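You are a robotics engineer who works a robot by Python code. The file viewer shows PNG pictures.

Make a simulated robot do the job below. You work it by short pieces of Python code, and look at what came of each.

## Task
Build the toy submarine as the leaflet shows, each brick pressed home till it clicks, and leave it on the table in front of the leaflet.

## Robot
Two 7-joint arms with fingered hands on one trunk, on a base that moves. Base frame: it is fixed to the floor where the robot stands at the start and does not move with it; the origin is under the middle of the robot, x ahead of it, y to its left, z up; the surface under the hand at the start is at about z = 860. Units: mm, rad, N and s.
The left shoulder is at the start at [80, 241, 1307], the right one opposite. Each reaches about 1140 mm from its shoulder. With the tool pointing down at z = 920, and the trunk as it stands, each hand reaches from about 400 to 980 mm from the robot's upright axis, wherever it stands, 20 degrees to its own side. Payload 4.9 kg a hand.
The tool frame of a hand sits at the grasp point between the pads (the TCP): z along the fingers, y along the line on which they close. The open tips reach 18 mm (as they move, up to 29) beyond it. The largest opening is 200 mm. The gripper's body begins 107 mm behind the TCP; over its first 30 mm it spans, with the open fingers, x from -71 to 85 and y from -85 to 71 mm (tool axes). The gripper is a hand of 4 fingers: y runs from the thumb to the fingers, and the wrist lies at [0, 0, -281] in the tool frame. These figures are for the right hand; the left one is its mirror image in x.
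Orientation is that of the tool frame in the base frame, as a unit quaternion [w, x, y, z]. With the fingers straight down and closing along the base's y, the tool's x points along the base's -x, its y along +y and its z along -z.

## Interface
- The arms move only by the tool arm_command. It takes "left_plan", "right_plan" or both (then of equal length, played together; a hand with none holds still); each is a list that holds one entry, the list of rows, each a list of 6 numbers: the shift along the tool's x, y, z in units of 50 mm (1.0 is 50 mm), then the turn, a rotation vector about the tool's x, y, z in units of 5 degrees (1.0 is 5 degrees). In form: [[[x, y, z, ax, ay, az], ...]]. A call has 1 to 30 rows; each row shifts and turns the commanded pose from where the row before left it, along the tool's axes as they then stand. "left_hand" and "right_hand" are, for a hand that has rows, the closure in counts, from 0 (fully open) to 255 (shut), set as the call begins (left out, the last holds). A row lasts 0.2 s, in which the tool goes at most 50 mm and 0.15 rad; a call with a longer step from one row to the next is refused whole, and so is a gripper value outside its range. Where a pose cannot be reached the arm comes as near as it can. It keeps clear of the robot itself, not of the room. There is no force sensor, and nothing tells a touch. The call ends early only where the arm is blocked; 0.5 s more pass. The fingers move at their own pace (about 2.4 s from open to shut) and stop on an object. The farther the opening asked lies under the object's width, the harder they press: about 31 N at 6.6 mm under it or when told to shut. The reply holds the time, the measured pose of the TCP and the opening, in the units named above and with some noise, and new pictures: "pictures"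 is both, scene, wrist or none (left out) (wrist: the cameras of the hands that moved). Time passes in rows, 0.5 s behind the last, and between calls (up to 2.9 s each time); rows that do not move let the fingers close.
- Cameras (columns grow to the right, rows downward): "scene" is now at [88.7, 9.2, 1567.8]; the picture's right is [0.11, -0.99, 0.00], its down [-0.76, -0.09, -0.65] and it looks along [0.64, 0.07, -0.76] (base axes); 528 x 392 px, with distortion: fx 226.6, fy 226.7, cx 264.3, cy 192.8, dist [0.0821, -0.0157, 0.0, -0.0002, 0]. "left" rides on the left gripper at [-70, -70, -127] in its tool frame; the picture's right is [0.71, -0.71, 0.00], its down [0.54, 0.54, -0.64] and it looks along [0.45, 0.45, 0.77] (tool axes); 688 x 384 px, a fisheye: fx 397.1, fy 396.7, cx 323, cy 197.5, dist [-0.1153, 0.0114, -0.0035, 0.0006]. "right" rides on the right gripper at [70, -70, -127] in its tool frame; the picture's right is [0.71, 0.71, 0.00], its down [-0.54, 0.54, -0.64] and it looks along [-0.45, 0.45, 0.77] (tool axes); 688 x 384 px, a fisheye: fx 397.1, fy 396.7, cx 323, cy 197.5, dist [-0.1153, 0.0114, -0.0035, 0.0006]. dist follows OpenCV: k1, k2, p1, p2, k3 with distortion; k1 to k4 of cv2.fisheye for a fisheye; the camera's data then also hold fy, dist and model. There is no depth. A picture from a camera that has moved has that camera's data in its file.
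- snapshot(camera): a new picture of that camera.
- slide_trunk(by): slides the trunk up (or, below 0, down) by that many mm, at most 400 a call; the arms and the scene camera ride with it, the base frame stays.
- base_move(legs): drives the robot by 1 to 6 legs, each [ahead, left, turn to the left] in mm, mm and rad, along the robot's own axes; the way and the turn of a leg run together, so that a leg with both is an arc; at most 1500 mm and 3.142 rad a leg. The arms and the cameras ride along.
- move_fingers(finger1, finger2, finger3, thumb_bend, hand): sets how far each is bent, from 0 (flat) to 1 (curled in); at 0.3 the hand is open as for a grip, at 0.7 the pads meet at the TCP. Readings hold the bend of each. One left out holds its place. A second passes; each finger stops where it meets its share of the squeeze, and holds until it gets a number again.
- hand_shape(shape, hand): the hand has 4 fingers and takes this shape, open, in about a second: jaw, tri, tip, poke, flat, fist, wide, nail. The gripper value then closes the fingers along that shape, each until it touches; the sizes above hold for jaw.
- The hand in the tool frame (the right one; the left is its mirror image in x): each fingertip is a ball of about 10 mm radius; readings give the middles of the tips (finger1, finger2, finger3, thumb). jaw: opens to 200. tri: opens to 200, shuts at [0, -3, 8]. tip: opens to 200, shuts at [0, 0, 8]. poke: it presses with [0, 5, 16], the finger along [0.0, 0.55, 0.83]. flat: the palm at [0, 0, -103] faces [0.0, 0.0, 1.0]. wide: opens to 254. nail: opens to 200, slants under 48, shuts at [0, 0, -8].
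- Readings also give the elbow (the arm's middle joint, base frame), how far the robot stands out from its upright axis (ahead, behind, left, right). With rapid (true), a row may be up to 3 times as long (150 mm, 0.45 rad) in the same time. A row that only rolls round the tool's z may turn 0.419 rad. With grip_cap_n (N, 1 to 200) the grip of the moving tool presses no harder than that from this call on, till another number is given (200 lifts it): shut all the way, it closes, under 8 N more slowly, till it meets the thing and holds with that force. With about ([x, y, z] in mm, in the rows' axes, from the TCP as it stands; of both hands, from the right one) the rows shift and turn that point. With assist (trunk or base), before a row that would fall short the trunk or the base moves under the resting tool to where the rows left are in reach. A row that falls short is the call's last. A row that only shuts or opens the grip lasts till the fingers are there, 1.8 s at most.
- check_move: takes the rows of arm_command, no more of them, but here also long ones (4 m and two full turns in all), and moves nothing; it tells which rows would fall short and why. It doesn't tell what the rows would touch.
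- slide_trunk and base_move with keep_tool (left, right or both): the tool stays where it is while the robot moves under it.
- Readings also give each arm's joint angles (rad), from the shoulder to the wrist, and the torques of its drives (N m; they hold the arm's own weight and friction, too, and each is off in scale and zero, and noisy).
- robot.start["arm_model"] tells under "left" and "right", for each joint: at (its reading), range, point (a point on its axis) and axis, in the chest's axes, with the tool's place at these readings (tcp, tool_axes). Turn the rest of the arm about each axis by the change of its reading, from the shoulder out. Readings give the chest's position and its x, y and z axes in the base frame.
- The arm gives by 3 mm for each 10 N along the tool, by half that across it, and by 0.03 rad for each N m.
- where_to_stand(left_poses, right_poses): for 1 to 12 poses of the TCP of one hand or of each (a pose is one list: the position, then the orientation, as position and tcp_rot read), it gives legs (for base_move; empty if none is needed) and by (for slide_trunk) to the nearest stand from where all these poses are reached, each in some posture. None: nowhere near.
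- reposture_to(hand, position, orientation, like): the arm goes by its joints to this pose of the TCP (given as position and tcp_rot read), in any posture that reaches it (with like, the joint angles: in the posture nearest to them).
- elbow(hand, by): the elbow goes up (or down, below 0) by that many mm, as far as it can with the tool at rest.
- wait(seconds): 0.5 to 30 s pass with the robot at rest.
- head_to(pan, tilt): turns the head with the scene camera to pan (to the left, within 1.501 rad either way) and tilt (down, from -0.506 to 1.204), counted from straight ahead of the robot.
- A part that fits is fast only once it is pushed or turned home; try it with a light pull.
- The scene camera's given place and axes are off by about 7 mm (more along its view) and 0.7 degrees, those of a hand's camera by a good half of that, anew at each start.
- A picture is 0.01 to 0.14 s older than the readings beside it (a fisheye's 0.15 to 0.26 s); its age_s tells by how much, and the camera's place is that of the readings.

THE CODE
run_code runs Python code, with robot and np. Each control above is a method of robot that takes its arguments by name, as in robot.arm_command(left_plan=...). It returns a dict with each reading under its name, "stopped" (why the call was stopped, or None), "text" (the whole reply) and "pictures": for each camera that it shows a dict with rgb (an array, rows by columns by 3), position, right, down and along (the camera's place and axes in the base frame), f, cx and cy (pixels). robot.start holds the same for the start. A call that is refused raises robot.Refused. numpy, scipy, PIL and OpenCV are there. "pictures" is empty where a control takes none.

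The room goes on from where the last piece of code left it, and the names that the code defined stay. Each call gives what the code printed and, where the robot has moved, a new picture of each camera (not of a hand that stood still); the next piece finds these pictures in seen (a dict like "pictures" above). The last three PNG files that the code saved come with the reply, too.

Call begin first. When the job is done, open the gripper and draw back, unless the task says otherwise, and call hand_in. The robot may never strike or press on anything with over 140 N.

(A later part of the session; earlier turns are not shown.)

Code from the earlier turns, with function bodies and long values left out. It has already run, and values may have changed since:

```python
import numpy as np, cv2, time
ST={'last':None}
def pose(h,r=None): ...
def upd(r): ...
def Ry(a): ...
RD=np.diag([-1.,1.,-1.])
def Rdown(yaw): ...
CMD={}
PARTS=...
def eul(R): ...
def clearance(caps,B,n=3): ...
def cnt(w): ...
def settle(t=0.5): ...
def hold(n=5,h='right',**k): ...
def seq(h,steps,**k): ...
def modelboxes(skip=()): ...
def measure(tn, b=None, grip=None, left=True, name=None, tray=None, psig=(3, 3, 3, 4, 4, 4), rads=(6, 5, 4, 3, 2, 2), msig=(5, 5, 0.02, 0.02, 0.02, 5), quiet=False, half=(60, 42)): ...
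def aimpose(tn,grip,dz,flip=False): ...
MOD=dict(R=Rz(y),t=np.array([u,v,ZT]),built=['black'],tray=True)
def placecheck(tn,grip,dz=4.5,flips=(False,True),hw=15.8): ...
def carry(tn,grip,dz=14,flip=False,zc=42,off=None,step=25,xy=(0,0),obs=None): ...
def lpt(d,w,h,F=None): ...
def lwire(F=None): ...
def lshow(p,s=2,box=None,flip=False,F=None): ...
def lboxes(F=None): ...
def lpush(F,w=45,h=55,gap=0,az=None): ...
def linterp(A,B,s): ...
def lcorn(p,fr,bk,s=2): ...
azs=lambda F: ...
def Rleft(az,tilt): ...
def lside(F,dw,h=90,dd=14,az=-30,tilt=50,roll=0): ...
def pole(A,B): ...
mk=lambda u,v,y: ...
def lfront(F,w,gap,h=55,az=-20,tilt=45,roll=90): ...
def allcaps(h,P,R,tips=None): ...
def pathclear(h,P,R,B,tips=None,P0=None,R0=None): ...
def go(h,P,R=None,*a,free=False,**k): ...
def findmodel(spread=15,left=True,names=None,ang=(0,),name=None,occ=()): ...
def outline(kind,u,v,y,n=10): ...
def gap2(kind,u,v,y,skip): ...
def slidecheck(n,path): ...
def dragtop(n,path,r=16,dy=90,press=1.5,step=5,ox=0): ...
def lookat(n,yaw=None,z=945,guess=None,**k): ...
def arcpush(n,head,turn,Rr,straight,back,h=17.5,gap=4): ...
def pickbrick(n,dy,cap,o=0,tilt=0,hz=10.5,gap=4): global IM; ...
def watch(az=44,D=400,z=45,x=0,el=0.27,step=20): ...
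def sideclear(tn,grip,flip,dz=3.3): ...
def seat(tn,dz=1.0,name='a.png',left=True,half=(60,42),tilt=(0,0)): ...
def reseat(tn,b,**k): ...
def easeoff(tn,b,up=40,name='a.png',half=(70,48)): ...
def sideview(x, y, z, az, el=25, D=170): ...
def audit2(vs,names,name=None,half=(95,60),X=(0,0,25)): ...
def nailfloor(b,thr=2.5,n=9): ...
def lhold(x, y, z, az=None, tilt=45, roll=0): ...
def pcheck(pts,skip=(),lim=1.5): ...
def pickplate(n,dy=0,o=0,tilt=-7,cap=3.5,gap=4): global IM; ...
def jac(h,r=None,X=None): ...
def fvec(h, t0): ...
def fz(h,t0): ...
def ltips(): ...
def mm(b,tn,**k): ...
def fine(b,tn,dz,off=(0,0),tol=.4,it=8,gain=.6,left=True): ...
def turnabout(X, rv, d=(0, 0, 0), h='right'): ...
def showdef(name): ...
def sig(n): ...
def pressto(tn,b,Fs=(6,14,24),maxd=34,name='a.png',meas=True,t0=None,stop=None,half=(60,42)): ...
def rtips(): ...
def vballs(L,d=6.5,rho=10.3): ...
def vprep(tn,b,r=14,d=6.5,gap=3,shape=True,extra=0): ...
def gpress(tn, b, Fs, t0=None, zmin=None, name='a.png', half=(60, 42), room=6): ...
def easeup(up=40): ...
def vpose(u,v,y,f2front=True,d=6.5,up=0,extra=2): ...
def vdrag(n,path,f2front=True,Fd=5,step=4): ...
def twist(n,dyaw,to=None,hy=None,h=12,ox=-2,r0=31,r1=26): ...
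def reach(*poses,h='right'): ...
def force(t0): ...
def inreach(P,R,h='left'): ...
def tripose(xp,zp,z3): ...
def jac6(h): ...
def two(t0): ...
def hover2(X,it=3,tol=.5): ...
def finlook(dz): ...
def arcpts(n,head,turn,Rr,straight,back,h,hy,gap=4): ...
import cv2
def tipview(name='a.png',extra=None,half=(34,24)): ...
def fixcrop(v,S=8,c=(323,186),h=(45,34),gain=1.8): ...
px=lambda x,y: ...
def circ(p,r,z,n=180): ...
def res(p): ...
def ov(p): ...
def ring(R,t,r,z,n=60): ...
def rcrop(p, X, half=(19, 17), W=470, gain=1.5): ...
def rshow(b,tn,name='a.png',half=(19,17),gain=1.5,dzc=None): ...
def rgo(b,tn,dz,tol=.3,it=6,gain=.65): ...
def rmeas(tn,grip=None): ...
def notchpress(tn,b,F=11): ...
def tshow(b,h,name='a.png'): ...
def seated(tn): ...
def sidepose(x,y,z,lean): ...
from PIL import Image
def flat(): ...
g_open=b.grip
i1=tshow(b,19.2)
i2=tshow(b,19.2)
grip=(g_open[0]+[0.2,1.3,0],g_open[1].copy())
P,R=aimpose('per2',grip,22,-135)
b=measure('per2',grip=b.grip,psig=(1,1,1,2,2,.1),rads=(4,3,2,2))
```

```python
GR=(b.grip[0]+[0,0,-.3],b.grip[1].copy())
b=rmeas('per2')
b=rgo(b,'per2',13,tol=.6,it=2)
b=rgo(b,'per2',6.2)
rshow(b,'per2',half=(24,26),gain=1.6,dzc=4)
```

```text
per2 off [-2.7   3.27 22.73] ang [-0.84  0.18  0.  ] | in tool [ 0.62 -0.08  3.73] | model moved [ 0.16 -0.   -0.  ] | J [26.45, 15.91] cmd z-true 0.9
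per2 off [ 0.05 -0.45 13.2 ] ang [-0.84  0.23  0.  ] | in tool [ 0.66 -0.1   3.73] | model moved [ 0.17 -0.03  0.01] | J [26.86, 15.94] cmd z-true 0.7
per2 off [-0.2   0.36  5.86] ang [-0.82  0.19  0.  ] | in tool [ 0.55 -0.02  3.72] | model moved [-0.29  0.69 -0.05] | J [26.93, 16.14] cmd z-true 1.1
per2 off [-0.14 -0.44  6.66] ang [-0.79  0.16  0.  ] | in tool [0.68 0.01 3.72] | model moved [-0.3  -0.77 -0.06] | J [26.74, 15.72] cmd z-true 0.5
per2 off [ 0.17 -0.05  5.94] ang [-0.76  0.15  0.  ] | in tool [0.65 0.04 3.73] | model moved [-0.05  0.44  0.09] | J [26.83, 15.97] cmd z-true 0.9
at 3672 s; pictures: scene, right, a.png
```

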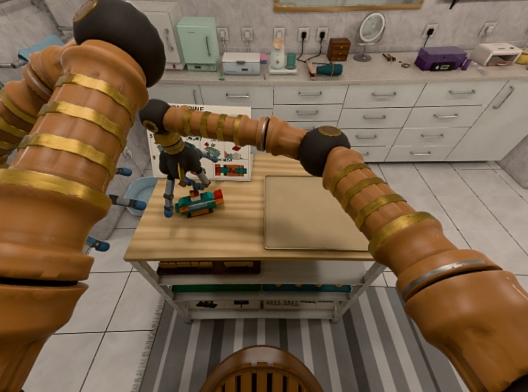

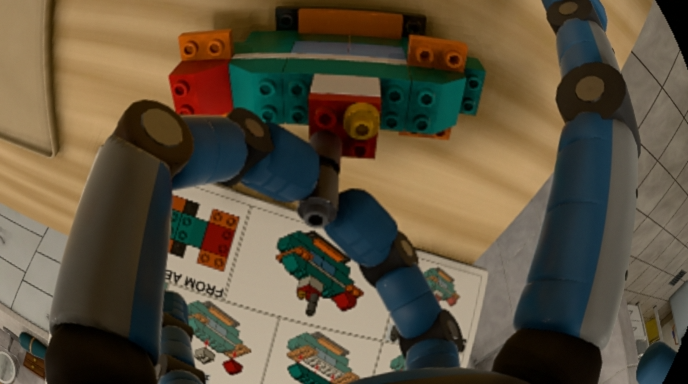

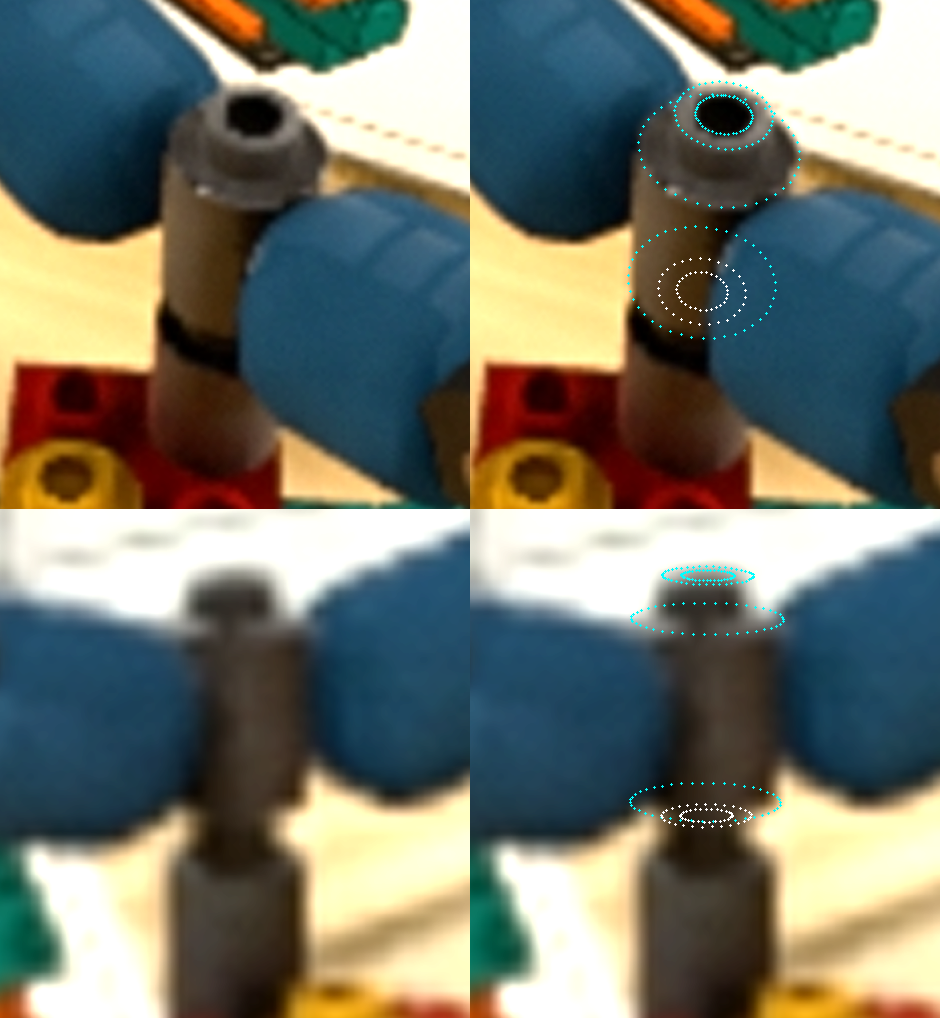

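```python
t0=np.array(ST['last']['right_joint torques'])
for i in range(9):
    seq('right',[[0,0,-1.]]); f=fz('right',t0); print(i,'f %.1f'%f, np.round(pose('right')[0],1))
    if f>5 and i>=3: break
settle(); print('f',fz('right',t0))
b=rmeas('per2')
rshow(seated('per2'),'per2',half=(24,26),gain=1.6,dzc=4)
```

```text
0 f 0.5 [206.1 674.4 986.4]
1 f 0.7 [206.9 674.  983.7]
2 f 0.9 [207.1 674.1 983.5]
3 f 1.4 [207.2 673.6 982.3]
4 f 2.8 [205.7 674.2 981.3]
5 f 3.2 [206.1 674.3 981.1]
6 f 3.1 [207.1 672.8 981. ]
7 f 2.7 [207.6 674.6 979.5]
8 f 4.0 [206.2 672.7 977. ]
f 4.302371804979834
per2 off [-0.18 -0.28 -0.94] ang [-0.94  0.14  0.  ] | in tool [0.2  0.07 3.76] | model moved [-0.05 -0.66 -0.13] | J [24.44, 13.63] cmd z-true -1.2
at 3677 s; pictures: scene, right, a.png
```

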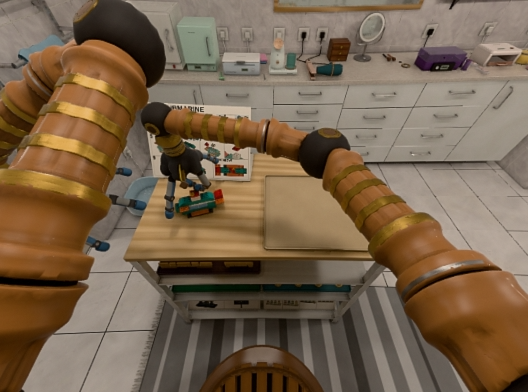

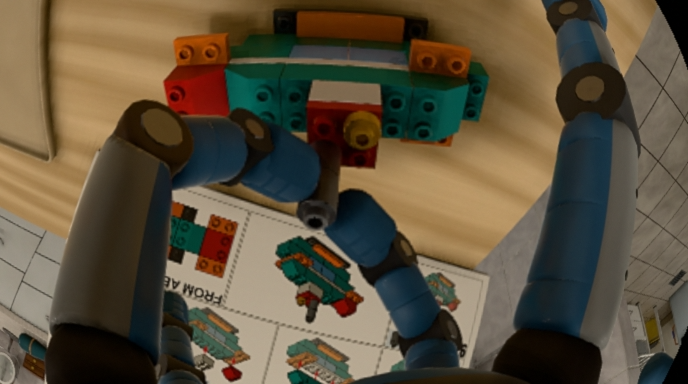

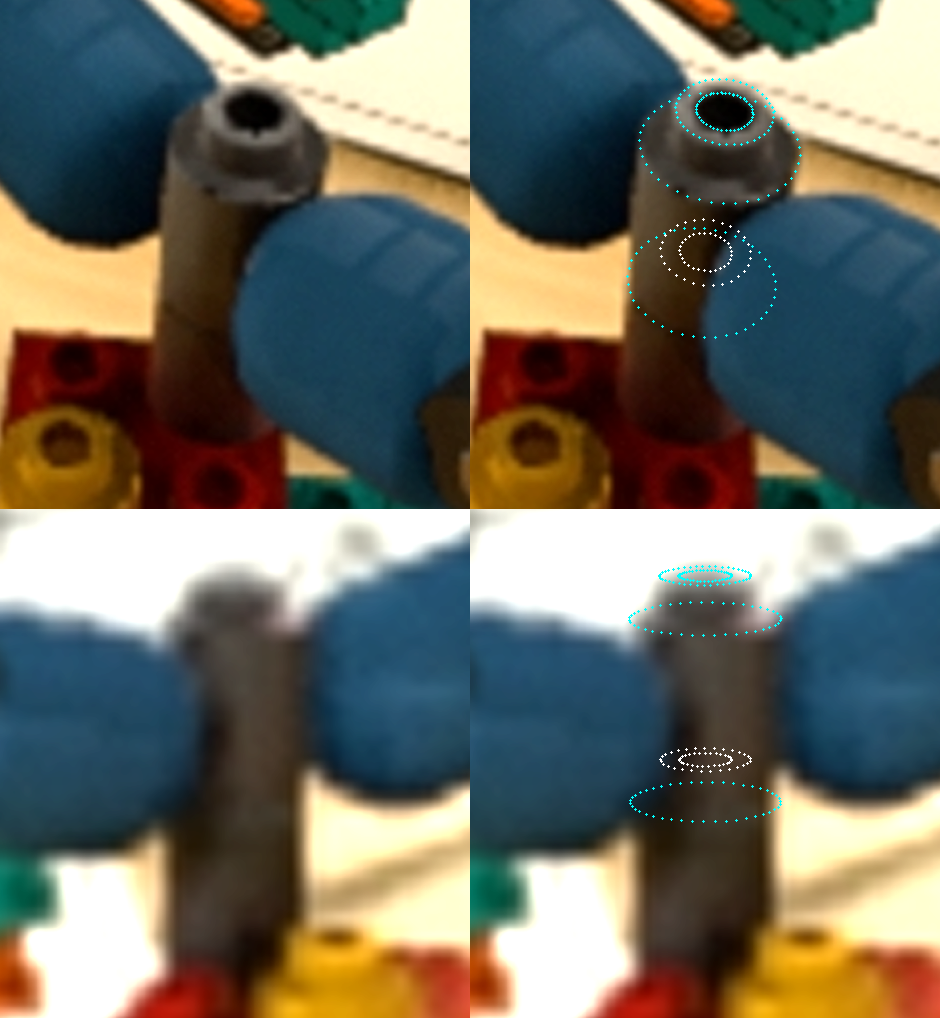

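```python
seq('right',[[0,0,1.8]]); hold(3,hand=cnt(28),grip_cap_n=200)
print(np.array(ST['last']['right_fingertips']))
seq('right',[[0,0,4.]]*2+[[0,0,6.5]]*4); settle()
b=seat('per2',0.1,name=None)
rshow(b,'per2',half=(26,30),gain=1.6,dzc=0)
import dis,inspect
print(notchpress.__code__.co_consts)
```

```text
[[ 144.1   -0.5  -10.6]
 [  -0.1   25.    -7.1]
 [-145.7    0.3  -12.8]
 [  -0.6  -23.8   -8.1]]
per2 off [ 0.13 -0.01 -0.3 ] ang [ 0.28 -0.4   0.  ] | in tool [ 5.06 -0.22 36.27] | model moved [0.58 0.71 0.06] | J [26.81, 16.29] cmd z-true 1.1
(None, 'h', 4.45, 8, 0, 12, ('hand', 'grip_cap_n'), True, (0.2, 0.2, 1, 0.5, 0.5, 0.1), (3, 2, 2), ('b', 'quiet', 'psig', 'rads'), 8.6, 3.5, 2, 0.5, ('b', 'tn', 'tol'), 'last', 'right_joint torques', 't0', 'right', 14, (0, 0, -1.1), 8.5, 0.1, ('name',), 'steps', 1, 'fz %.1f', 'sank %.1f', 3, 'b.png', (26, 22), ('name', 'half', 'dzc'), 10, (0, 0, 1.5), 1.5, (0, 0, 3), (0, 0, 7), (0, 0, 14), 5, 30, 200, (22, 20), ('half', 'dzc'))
at 3681 s; pictures: scene, right, a.png
```

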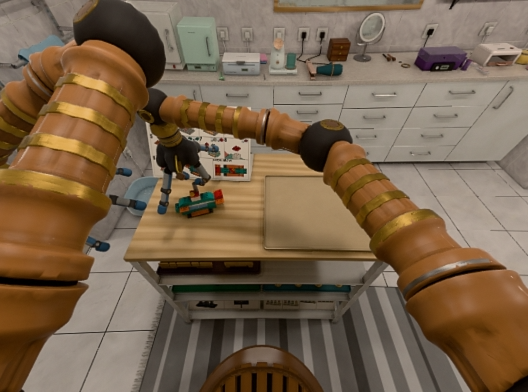

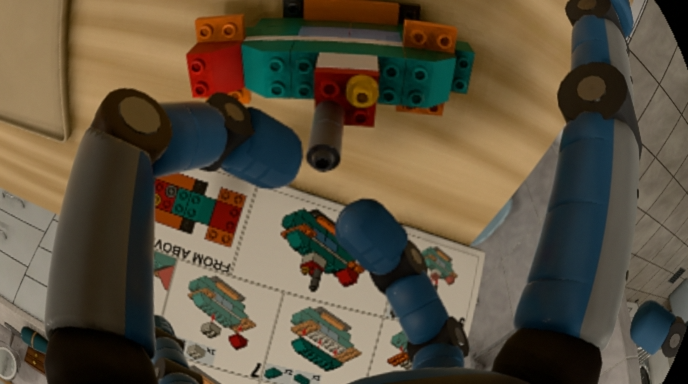

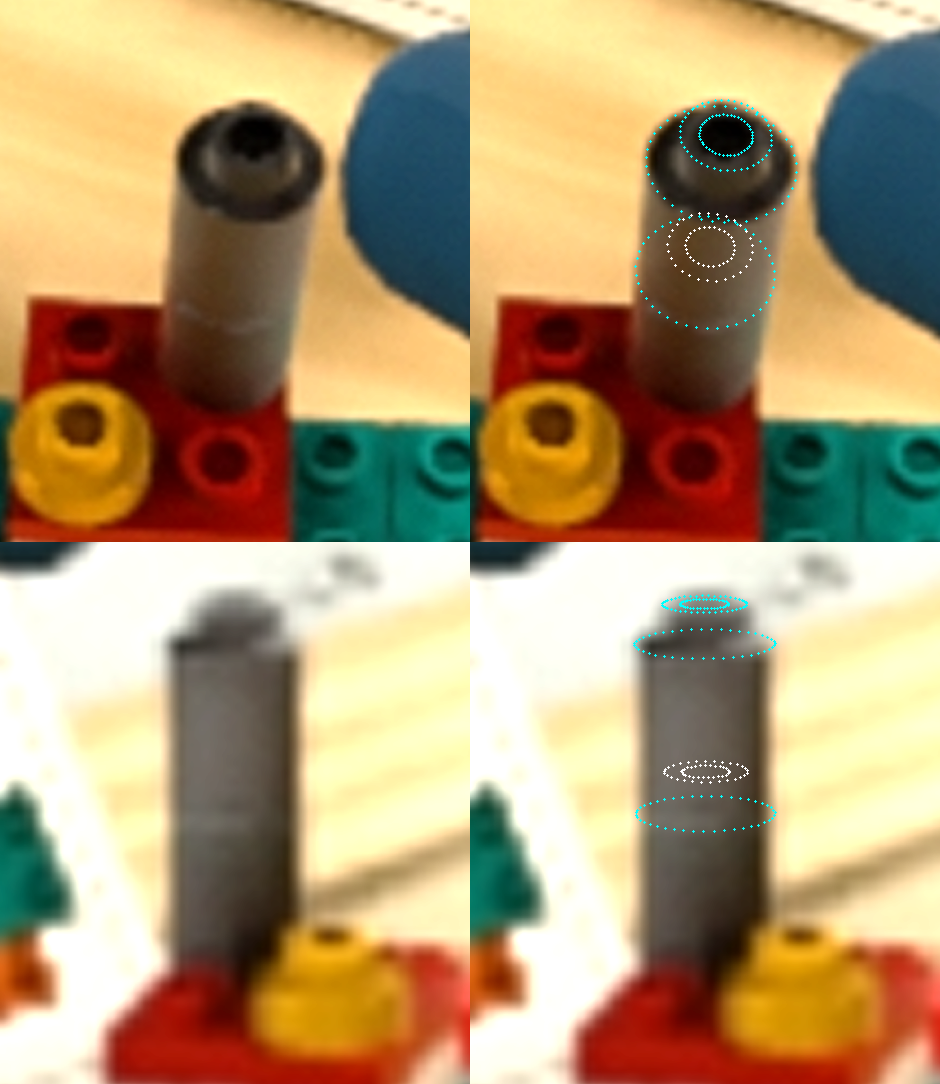

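```python
b=notchpress('per2',b,F=7.5)
```

```text
3684.4 nail 0.0 [0.22, 0.76, 0.24, 0.65] [[121.4, 0.0, 4.2], [0.0, 6.6, -8.3], [-118.4, -0.1, 6.7], [-0.1, -7.4, -9.3]]
per2 off [ 0.13 -0.07 -0.17] ang [ 0.32 -0.4   0.  ] | in tool [ 4.98 -0.26 36.14] | model moved [-0.01 -0.07 -0.02] | J [26.79, 16.02] cmd z-true 1.2
per2 off [ 0.08 -0.02 -0.33] ang [ 0.4  -0.66  0.  ] | in tool [ 4.86  0.35 27.72] | model moved [-0.68 -0.3   0.02] | J [26.35, 15.93] cmd z-true 0.4
per2 off [ 0.13 -0.   -0.29] ang [ 0.31 -0.7   0.  ] | in tool [ 5.11  0.08 27.09] | model moved [ 0.03 -0.43 -0.  ] | J [26.61, 15.98] cmd z-true 0.4
tips at [ -8.34  -8.26 151.17]
per2 off [-0.11 -0.02 -0.19] ang [ 0.25 -0.1   0.  ] | in tool [ 3.76  0.4  22.8 ] | model moved [ 0.08  0.3  -0.06] | J [22.32, 11.94] cmd z-true -3.0
steps 7 fz 7.6 sank 4.2 [[ -3.1  -12.05 146.44]
 [-13.47  -2.62 146.7 ]]
per2 off [ 0.14  0.03 -0.39] ang [ 0.8  -0.12  0.  ] | in tool [ 6.88  0.25 46.11] | model moved [ 0.16 -0.07  0.03] | J [26.55, 16.06] cmd z-true 0.7
at 3695 s; pictures: scene, right, b.png, a.png
```

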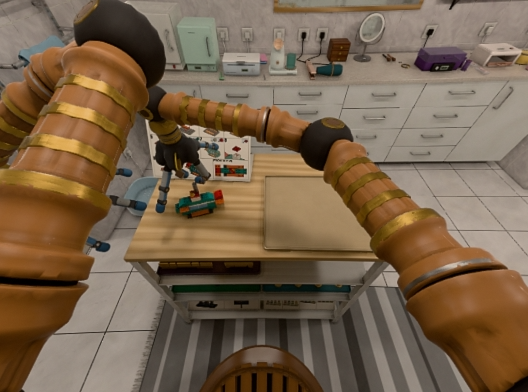

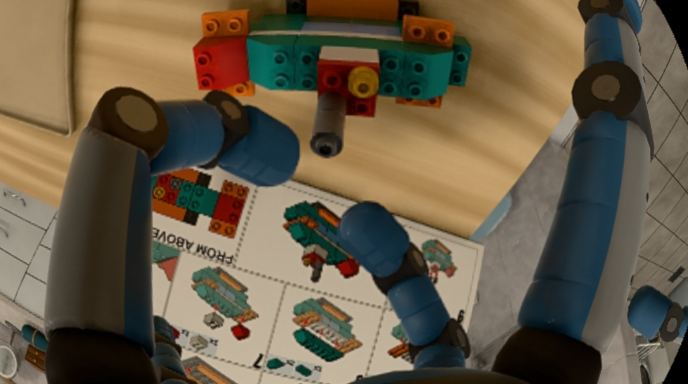

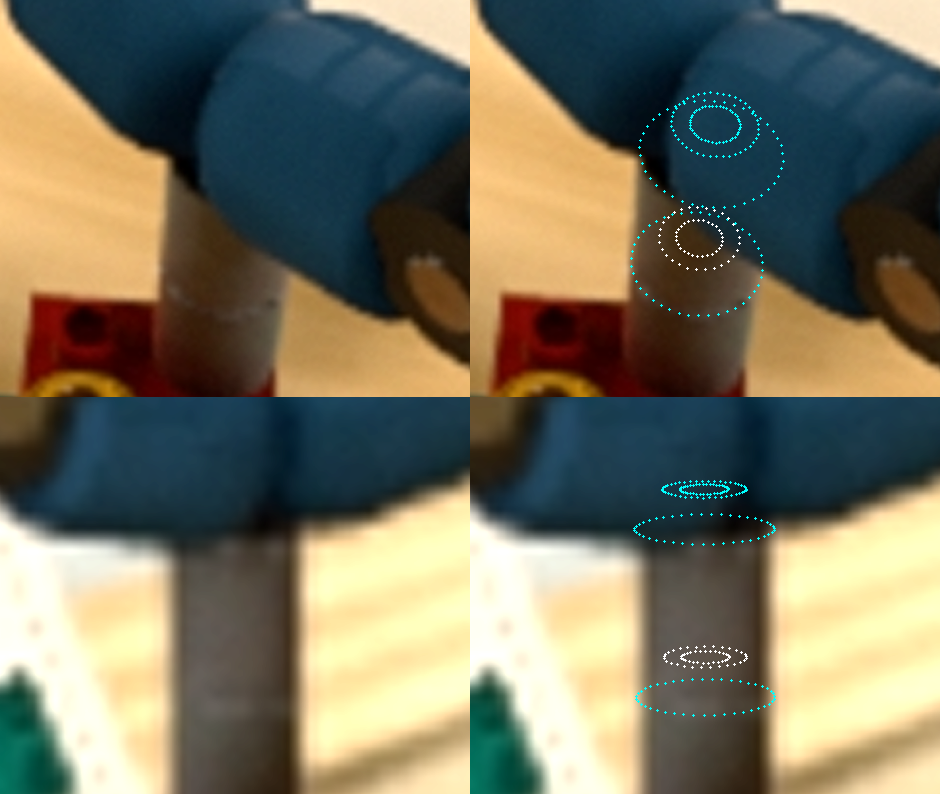

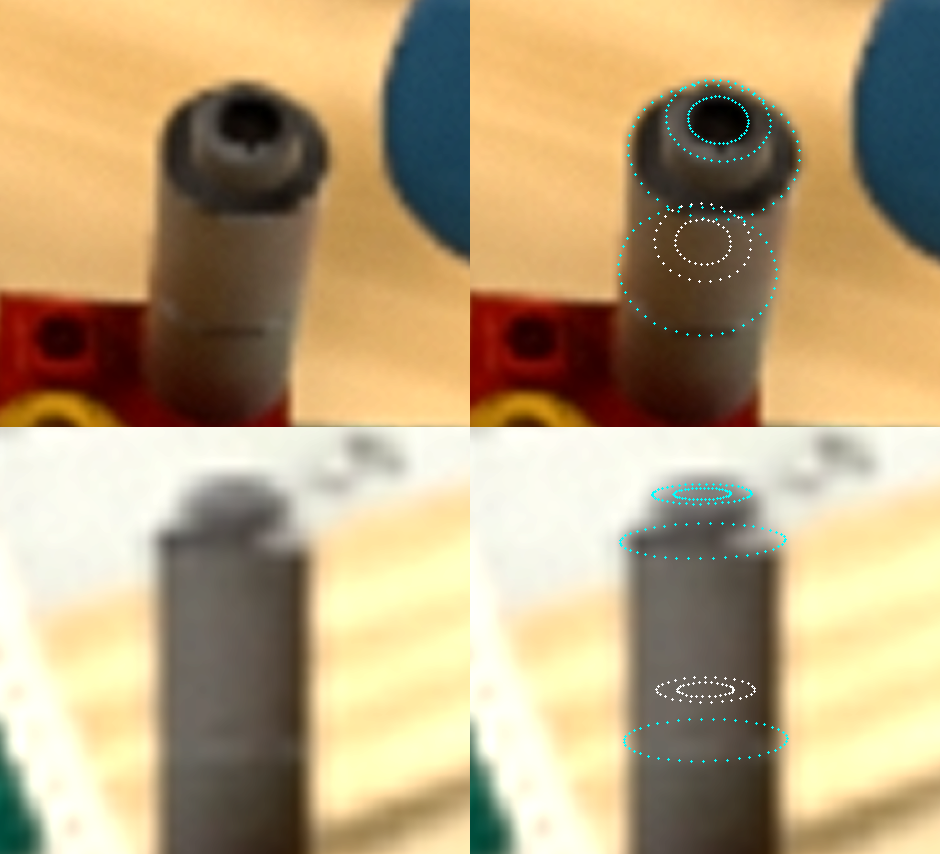

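```python
MOD['built'].append('per2'); print(len(MOD['built']),MOD['built'])
go('right',CMD['right'][0]+[-25,-5,12],step=10,quiet=True); settle()
vs=findmodel(spread=6)
audit2(vs,MOD['built'],'a.png',half=(110,85),X=(0,0,65))
```

```text
21 ['black', 'tileR', 'tileL', 'hullR', 'hullF', 'blueR', 'blueF', 't23F', 't23R', 'orF', 'orR', 'deck', 'top', 'slF', 'slR', 'fin', 'tower', 'lid', 'lamp', 'per1', 'per2']
model scores [58, 58, 57, 57] final 67 moved [0.3 0.2] at [197.42 679.7  860.78] yaw 107.2
black  [ 0.   -0.06 -0.25] [ 0.36 -0.03 -0.08]
tileR  [ 0. -0.  0.] [-0.  0.  0.]
tileL  [-0.04  0.18 -0.05] [-1.36  0.56 -0.08]
hullR  [ 0.05 -0.07  0.01] [ 0.15 -0.05 -0.  ]
hullF  [ 0.08 -0.04 -0.08] [0.1  0.34 0.38]
blueR  [-0.05  0.   -0.01] [ 0.13 -0.16 -0.16]
blueF  [ 0.09  0.   -0.  ] [-0.06  0.1   0.04]
t23F   [ 0.02 -0.02 -0.32] [-0.08 -0.08 -0.16]
t23R   [ 0.2   0.01 -0.03] [ 0.26  0.21 -0.01]
orF    [0.12 0.19 0.  ] [ 0.14 -0.68  0.2 ]
orR    [-0.16  0.04 -0.  ] [-0.71 -0.21 -0.22]
deck   [0.01 0.28 0.04] [ 2.64  0.2  -0.13]
top    [-0.02 -0.35 -0.41] [-0.29 -0.24  0.12]
slF    [0.23 0.15 0.09] [ 0.08  0.29 -0.5 ]
slR    [-0.34 -0.05 -0.2 ] [ 0.11 -0.06  0.17]
fin    [0.18 0.03 0.24] [-0.68 -0.32  0.06]
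tower  [-0.09  0.49  0.21] [ 1.52 -0.58 -0.33]
lid    [-0.01  0.15  0.15] [ 0.9  -0.03 -0.2 ]
lamp   [ 0.03  0.05 -0.13] [-0.53  0.25  0.  ]
per1   [ 0.06 -0.03 -0.13] [ 0.04 -0.11  0.  ]
per2   [-0.    0.03 -0.23] [ 0.61 -0.24  0.  ]
at 3696 s; pictures: scene, right, a.png
```

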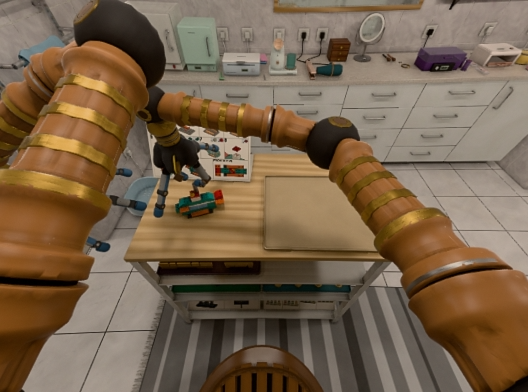

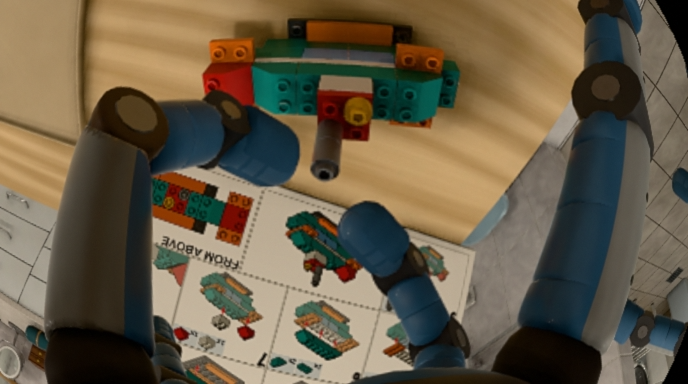

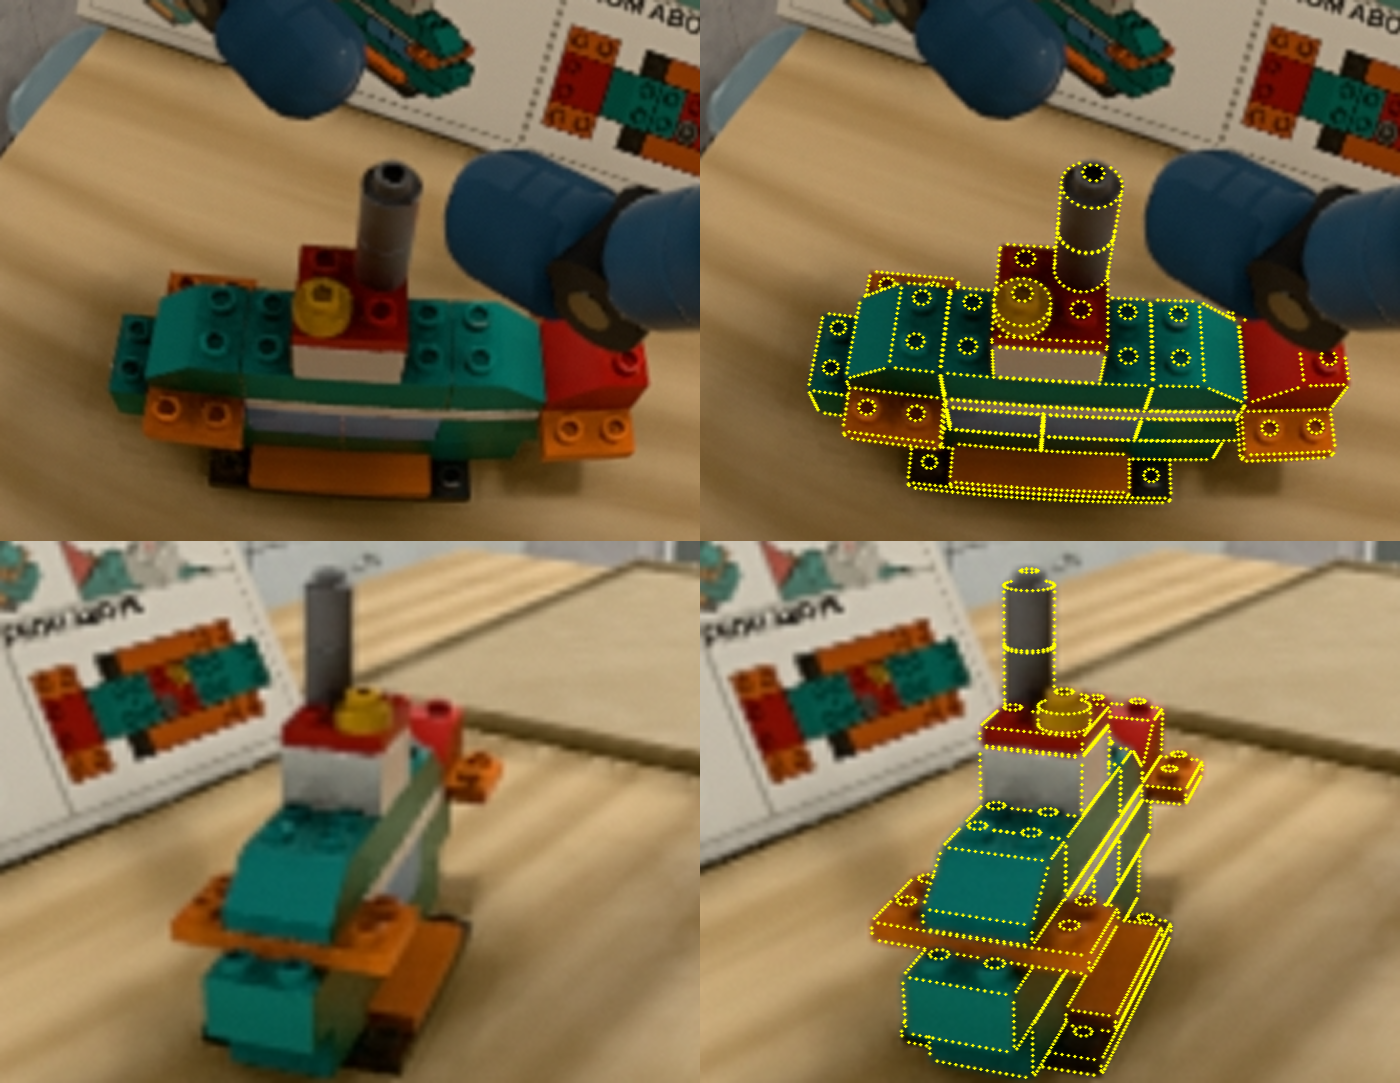

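```python
go('right',CMD['right'][0]+[0,-20,30],step=10,quiet=True)
Pn=np.array([225,610,1045.]); Rn=Rdown(105)
print(inreach(Pn,Rn,'right'))
print(clearance(allcaps('right',Pn,Rn),{**lboxes(),**modelboxes()},3))
go('right',[190,590,1065],Rdown(40),step=15,astep=.1,quiet=True)
go('right',[215,600,1065],Rn,step=15,astep=.1,quiet=True)
go('right',Pn,Rn,step=10,quiet=True); settle()
vs=findmodel(spread=6)
audit2(vs,MOD['built'],'a.png',half=(110,85),X=(0,0,55))
```

```text
True
[(70.3, 'Mper2', 'f2'), (84.1, 'Mper1', 'f2'), (96.9, 'Mlamp', 'f3')]
model scores [51, 48, 42, 42] final 56 moved [-0.55  1.64] at [196.89 681.44 860.81] yaw 107.3
black  [0.47 0.44 0.57] [ 0.86  0.68 -0.26]
tileR  [-0.04 -0.08 -0.02] [ 0.71 -0.07  0.03]
tileL  [ 0.12 -0.03 -0.18] [-0.11  0.49  0.02]
hullR  [ 0.01 -0.03 -0.07] [-0.   -0.15 -0.03]
hullF  [ 0.06  0.05 -0.11] [-0.09  0.18  0.14]
blueR  [ 0.03  0.01 -0.08] [-0.02 -0.02 -0.15]
blueF  [ 0.01  0.04 -0.03] [-0.09  0.    0.01]
t23F   [ 0.04  0.14 -0.33] [ 0.02  0.22 -0.39]
t23R   [-0.    0.04 -0.18] [ 0.1   0.02 -0.18]
orF    [ 0.1  -0.03 -0.14] [ 0.08 -0.51  0.05]
orR    [-0.17 -0.13  0.05] [-0.45 -1.23 -0.2 ]
deck   [ 0.01 -0.13  0.12] [ 0.38 -0.05 -0.31]
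top    [-0.14  0.05  0.13] [ 0.03 -0.05  0.27]
slF    [0.15 0.07 0.11] [ 0.21  0.45 -0.37]
slR    [-0.25 -0.1   0.28] [0.4  0.35 0.37]
fin    [ 0.01 -0.03  0.15] [-0.17 -0.05 -0.26]
tower  [-0.16  0.36  0.23] [ 0.74 -0.87 -0.61]
lid    [0.02 0.1  0.23] [ 0.41 -0.14  0.31]
lamp   [ 0.23 -0.12 -0.07] [0.01 0.4  0.  ]
per1   [-0.05 -0.03 -0.01] [0.1  0.04 0.  ]
per2   [ 0.07 -0.09 -0.03] [-0.12  0.04  0.  ]
at 3705 s; pictures: scene, right, a.png
```

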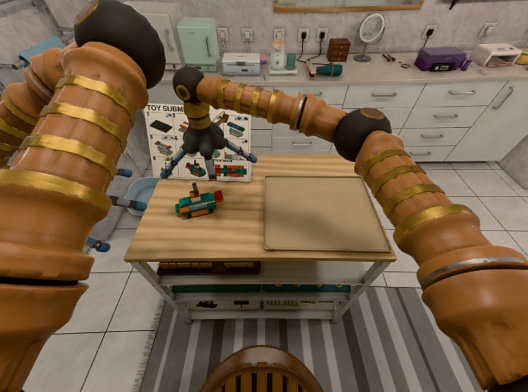

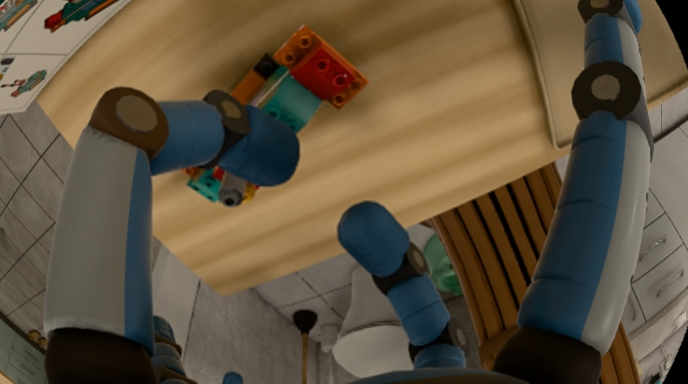

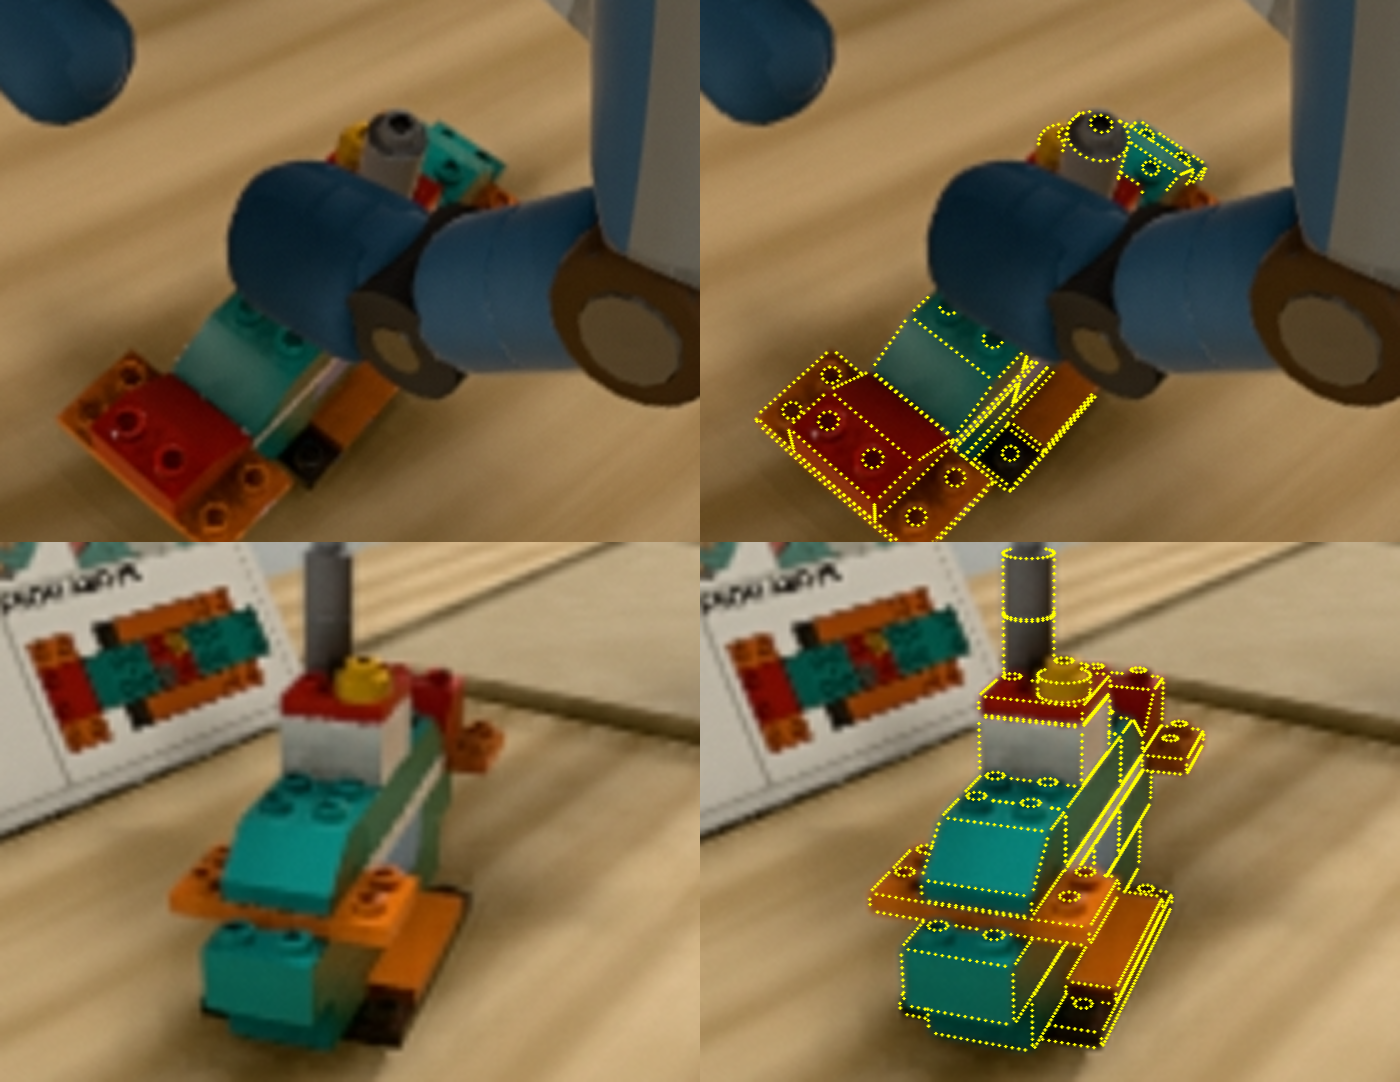

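```python
go('right',[235,620,1075],Rn,step=10,quiet=True)
upd(robot.hand_shape(shape='jaw',hand='right')); hold(8,hand=0,grip_cap_n=200)
print(np.array(ST['last']['right_fingertips']))
Pn=np.array([262,672,1050.]); Rn2=Rdown(135)
print(inreach(Pn,Rn2,'right'), clearance(allcaps('right',Pn,Rn2),{**lboxes(),**modelboxes()},3))
print(pathclear('right',Pn,Rn2,{**lboxes(),**modelboxes()}))
```

```text
[[ 110.6    0.3    7.3]
 [  -0.2  109.7    8. ]
 [-109.9   -0.5    9. ]
 [  -0.4 -109.3    7.9]]
True [(71.8, 'Mper2', 'f3'), (81.7, 'Mlamp', 'f3'), (82.9, 'Mper1', 'f3')]
(69.0, 'Mper2', 'f3')
at 3708 s; pictures: scene, right
```

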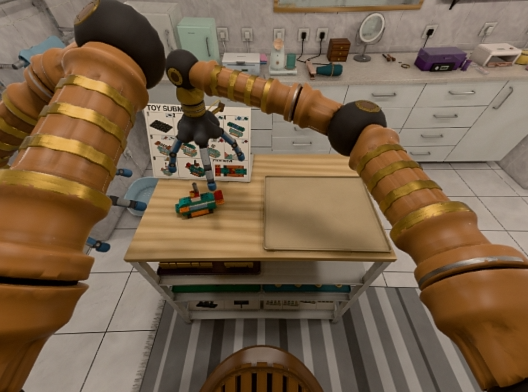

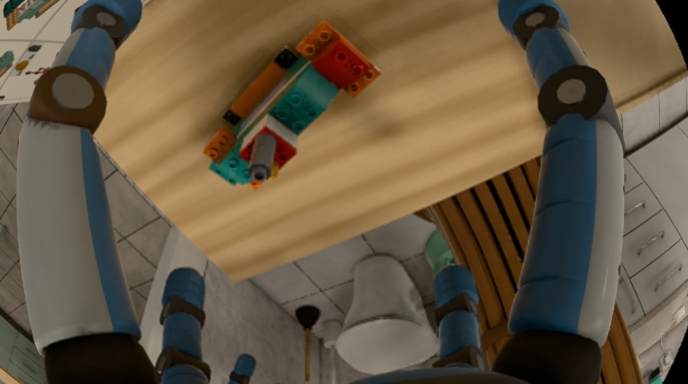

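```python
go('right',Pn,Rn2,step=10,astep=.08,quiet=True); settle()
vs=findmodel(spread=6)
audit2(vs,MOD['built'],'a.png',half=(110,85),X=(0,0,55))
```

```text
model scores [50, 50, 49, 48] final 62 moved [-0.38  0.29] at [197.4  680.14 860.8 ] yaw 107.2
black  [0.19 0.11 0.08] [0.59 0.34 0.  ]
tileR  [-0.05 -0.13  0.3 ] [ 0.18 -1.01 -0.63]
tileL  [ 0.07 -0.   -0.12] [-0.15  0.5   0.06]
hullR  [-0.2  -0.01 -0.02] [-0.08 -0.09 -0.13]
hullF  [ 0.22  0.13 -0.01] [-0.21  0.19  0.33]
blueR  [-0.33 -0.16 -0.17] [-0.48 -0.44 -0.24]
blueF  [-0.01 -0.04 -0.08] [-0.16  0.09 -0.11]
t23F   [ 0.03  0.11 -0.31] [ 0.33  0.39 -0.37]
t23R   [-0.17  0.01 -0.12] [-0.17 -0.18 -0.3 ]
orF    [0.27 0.01 0.02] [ 0.44 -0.28 -0.28]
orR    [-0.03 -0.03 -0.15] [-0.1  -0.    0.27]
deck   [-0.31 -0.48  0.41] [-1.92 -0.37 -0.19]
top    [-0.41  0.06  0.06] [0.17 0.06 0.08]
slF    [ 0.11 -0.01 -0.13] [ 0.29 -0.36 -0.18]
slR    [-0.15 -0.14  0.05] [-0.03 -0.25 -0.26]
fin    [ 0.12 -0.02  0.1 ] [ 0.41 -0.56 -0.36]
tower  [-0.03 -0.06  0.56] [-0.62  0.47 -0.38]
lid    [0.12 0.26 0.22] [ 0.06 -0.61 -0.01]
lamp   [ 0.16 -0.22 -0.31] [-0.27  0.64  0.  ]
per1   [0.08 0.03 0.07] [ 0.2  -0.33  0.  ]
per2   [-0.06 -0.01 -0.07] [-0.15  0.23  0.  ]
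at 3711 s; pictures: scene, right, a.png
```

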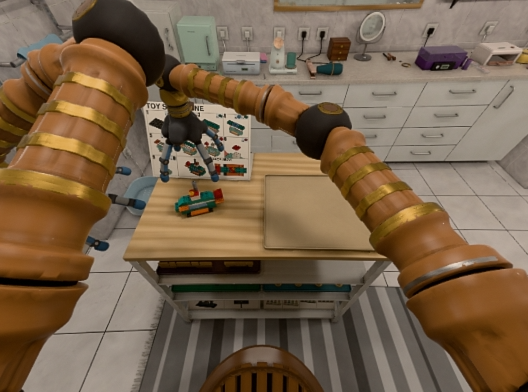

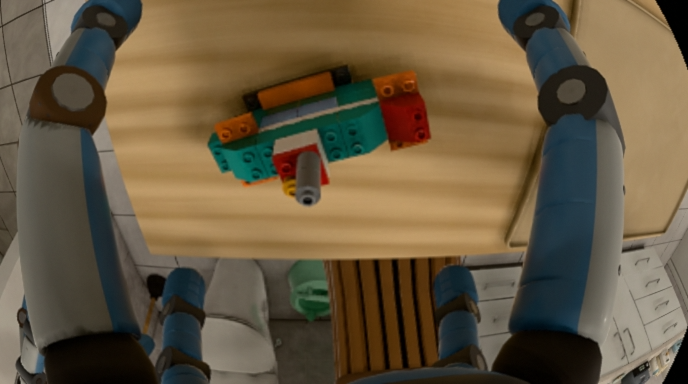

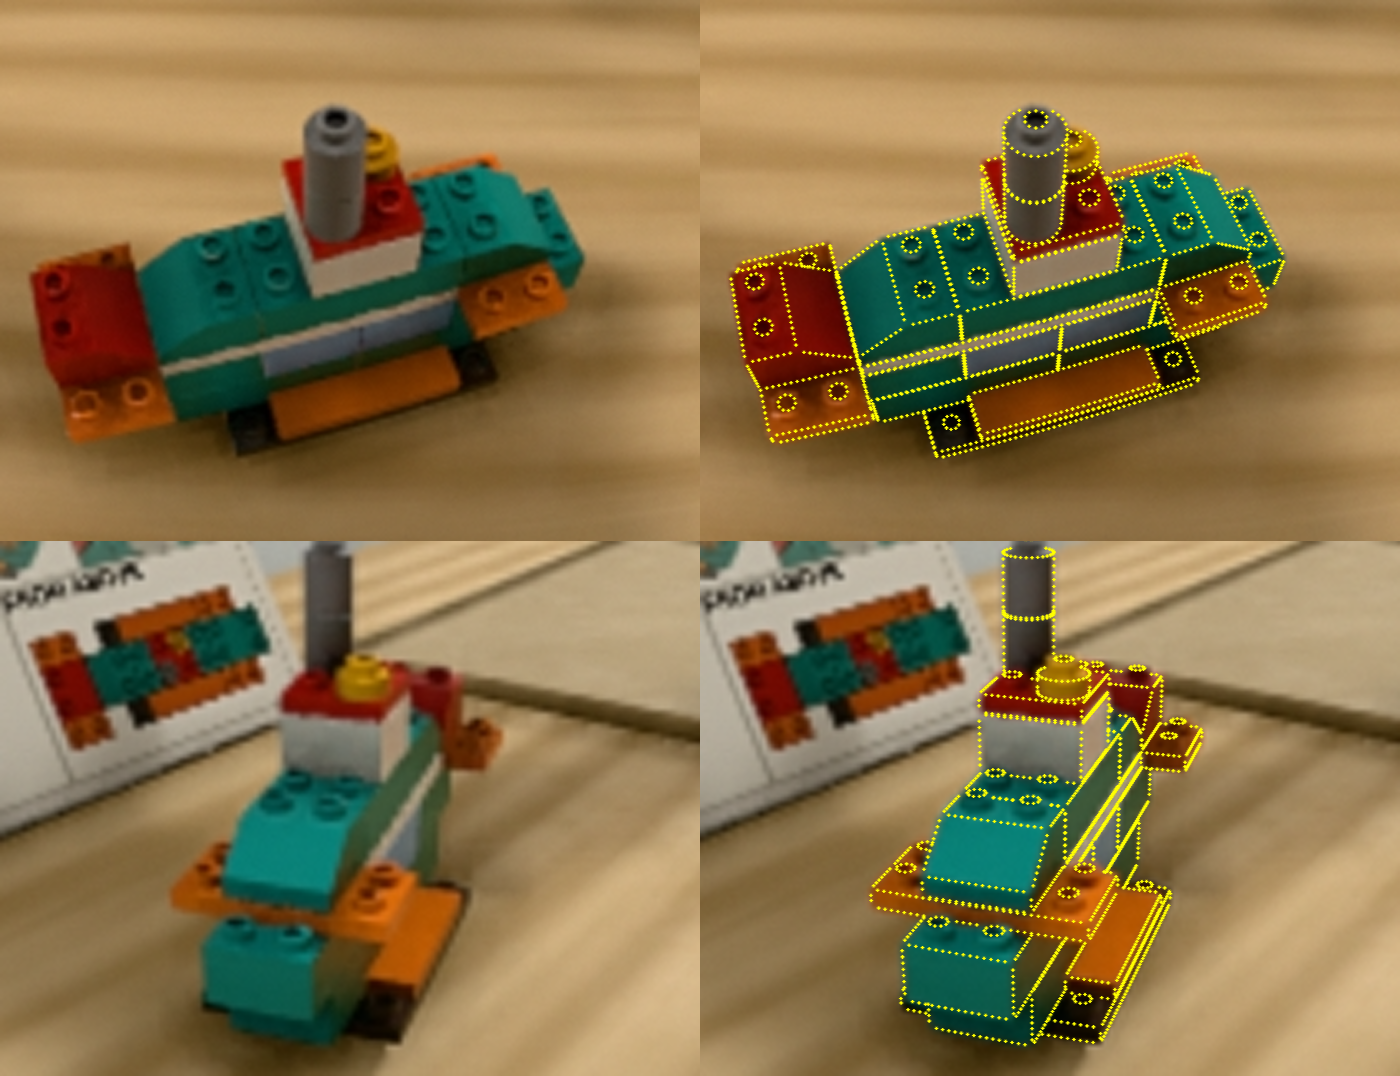

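```python
go('right',[235,620,1095],Rdown(110),step=15,astep=.1,quiet=True)
go('right',[120,200,1120],Rdown(30),step=30,astep=.1,quiet=True)
Pl,Rl_=CMD['left']; print(Pl,Rl_[:,2])
Pl2=Pl-Rl_[:,2]*40+[0,30,90]
print(inreach(Pl2,Rl_,'left'))
if inreach(Pl2,Rl_,'left'): go('left',Pl2,Rl_,step=15,quiet=True)
settle()
r3=robot.snapshot(camera='scene'); p=r3['pictures']['scene']; p0=robot.start['pictures']['scene']
print(p['position'],p['along'],p0['position'],p0['along'])
Image.fromarray(np.hstack([cv2.resize(p0['rgb'],(924,686)),cv2.resize(p['rgb'],(924,686))])).save('a.png')
print(ST['last']['right_fingertips'],ST['last']['left_fingertips'])
```

```text
[  71.58  861.44 1031.4 ] [ 0.32 -0.48 -0.82]
True
[ 290.7  331.6 1570.7] [ 0.63 -0.24 -0.74] [  88.7    9.2 1567.8] [ 0.64  0.07 -0.76]
[[109.2, -0.1, 8.0], [-0.2, 109.7, 8.0], [-109.9, -0.5, 9.0], [-0.4, -109.3, 7.9]] [[-109.4, 1.0, 8.2], [0.4, 109.8, 8.0], [110.6, 0.2, 8.0], [0.4, -109.8, 7.8]]
at 3718 s; pictures: scene, right, left, a.png
```

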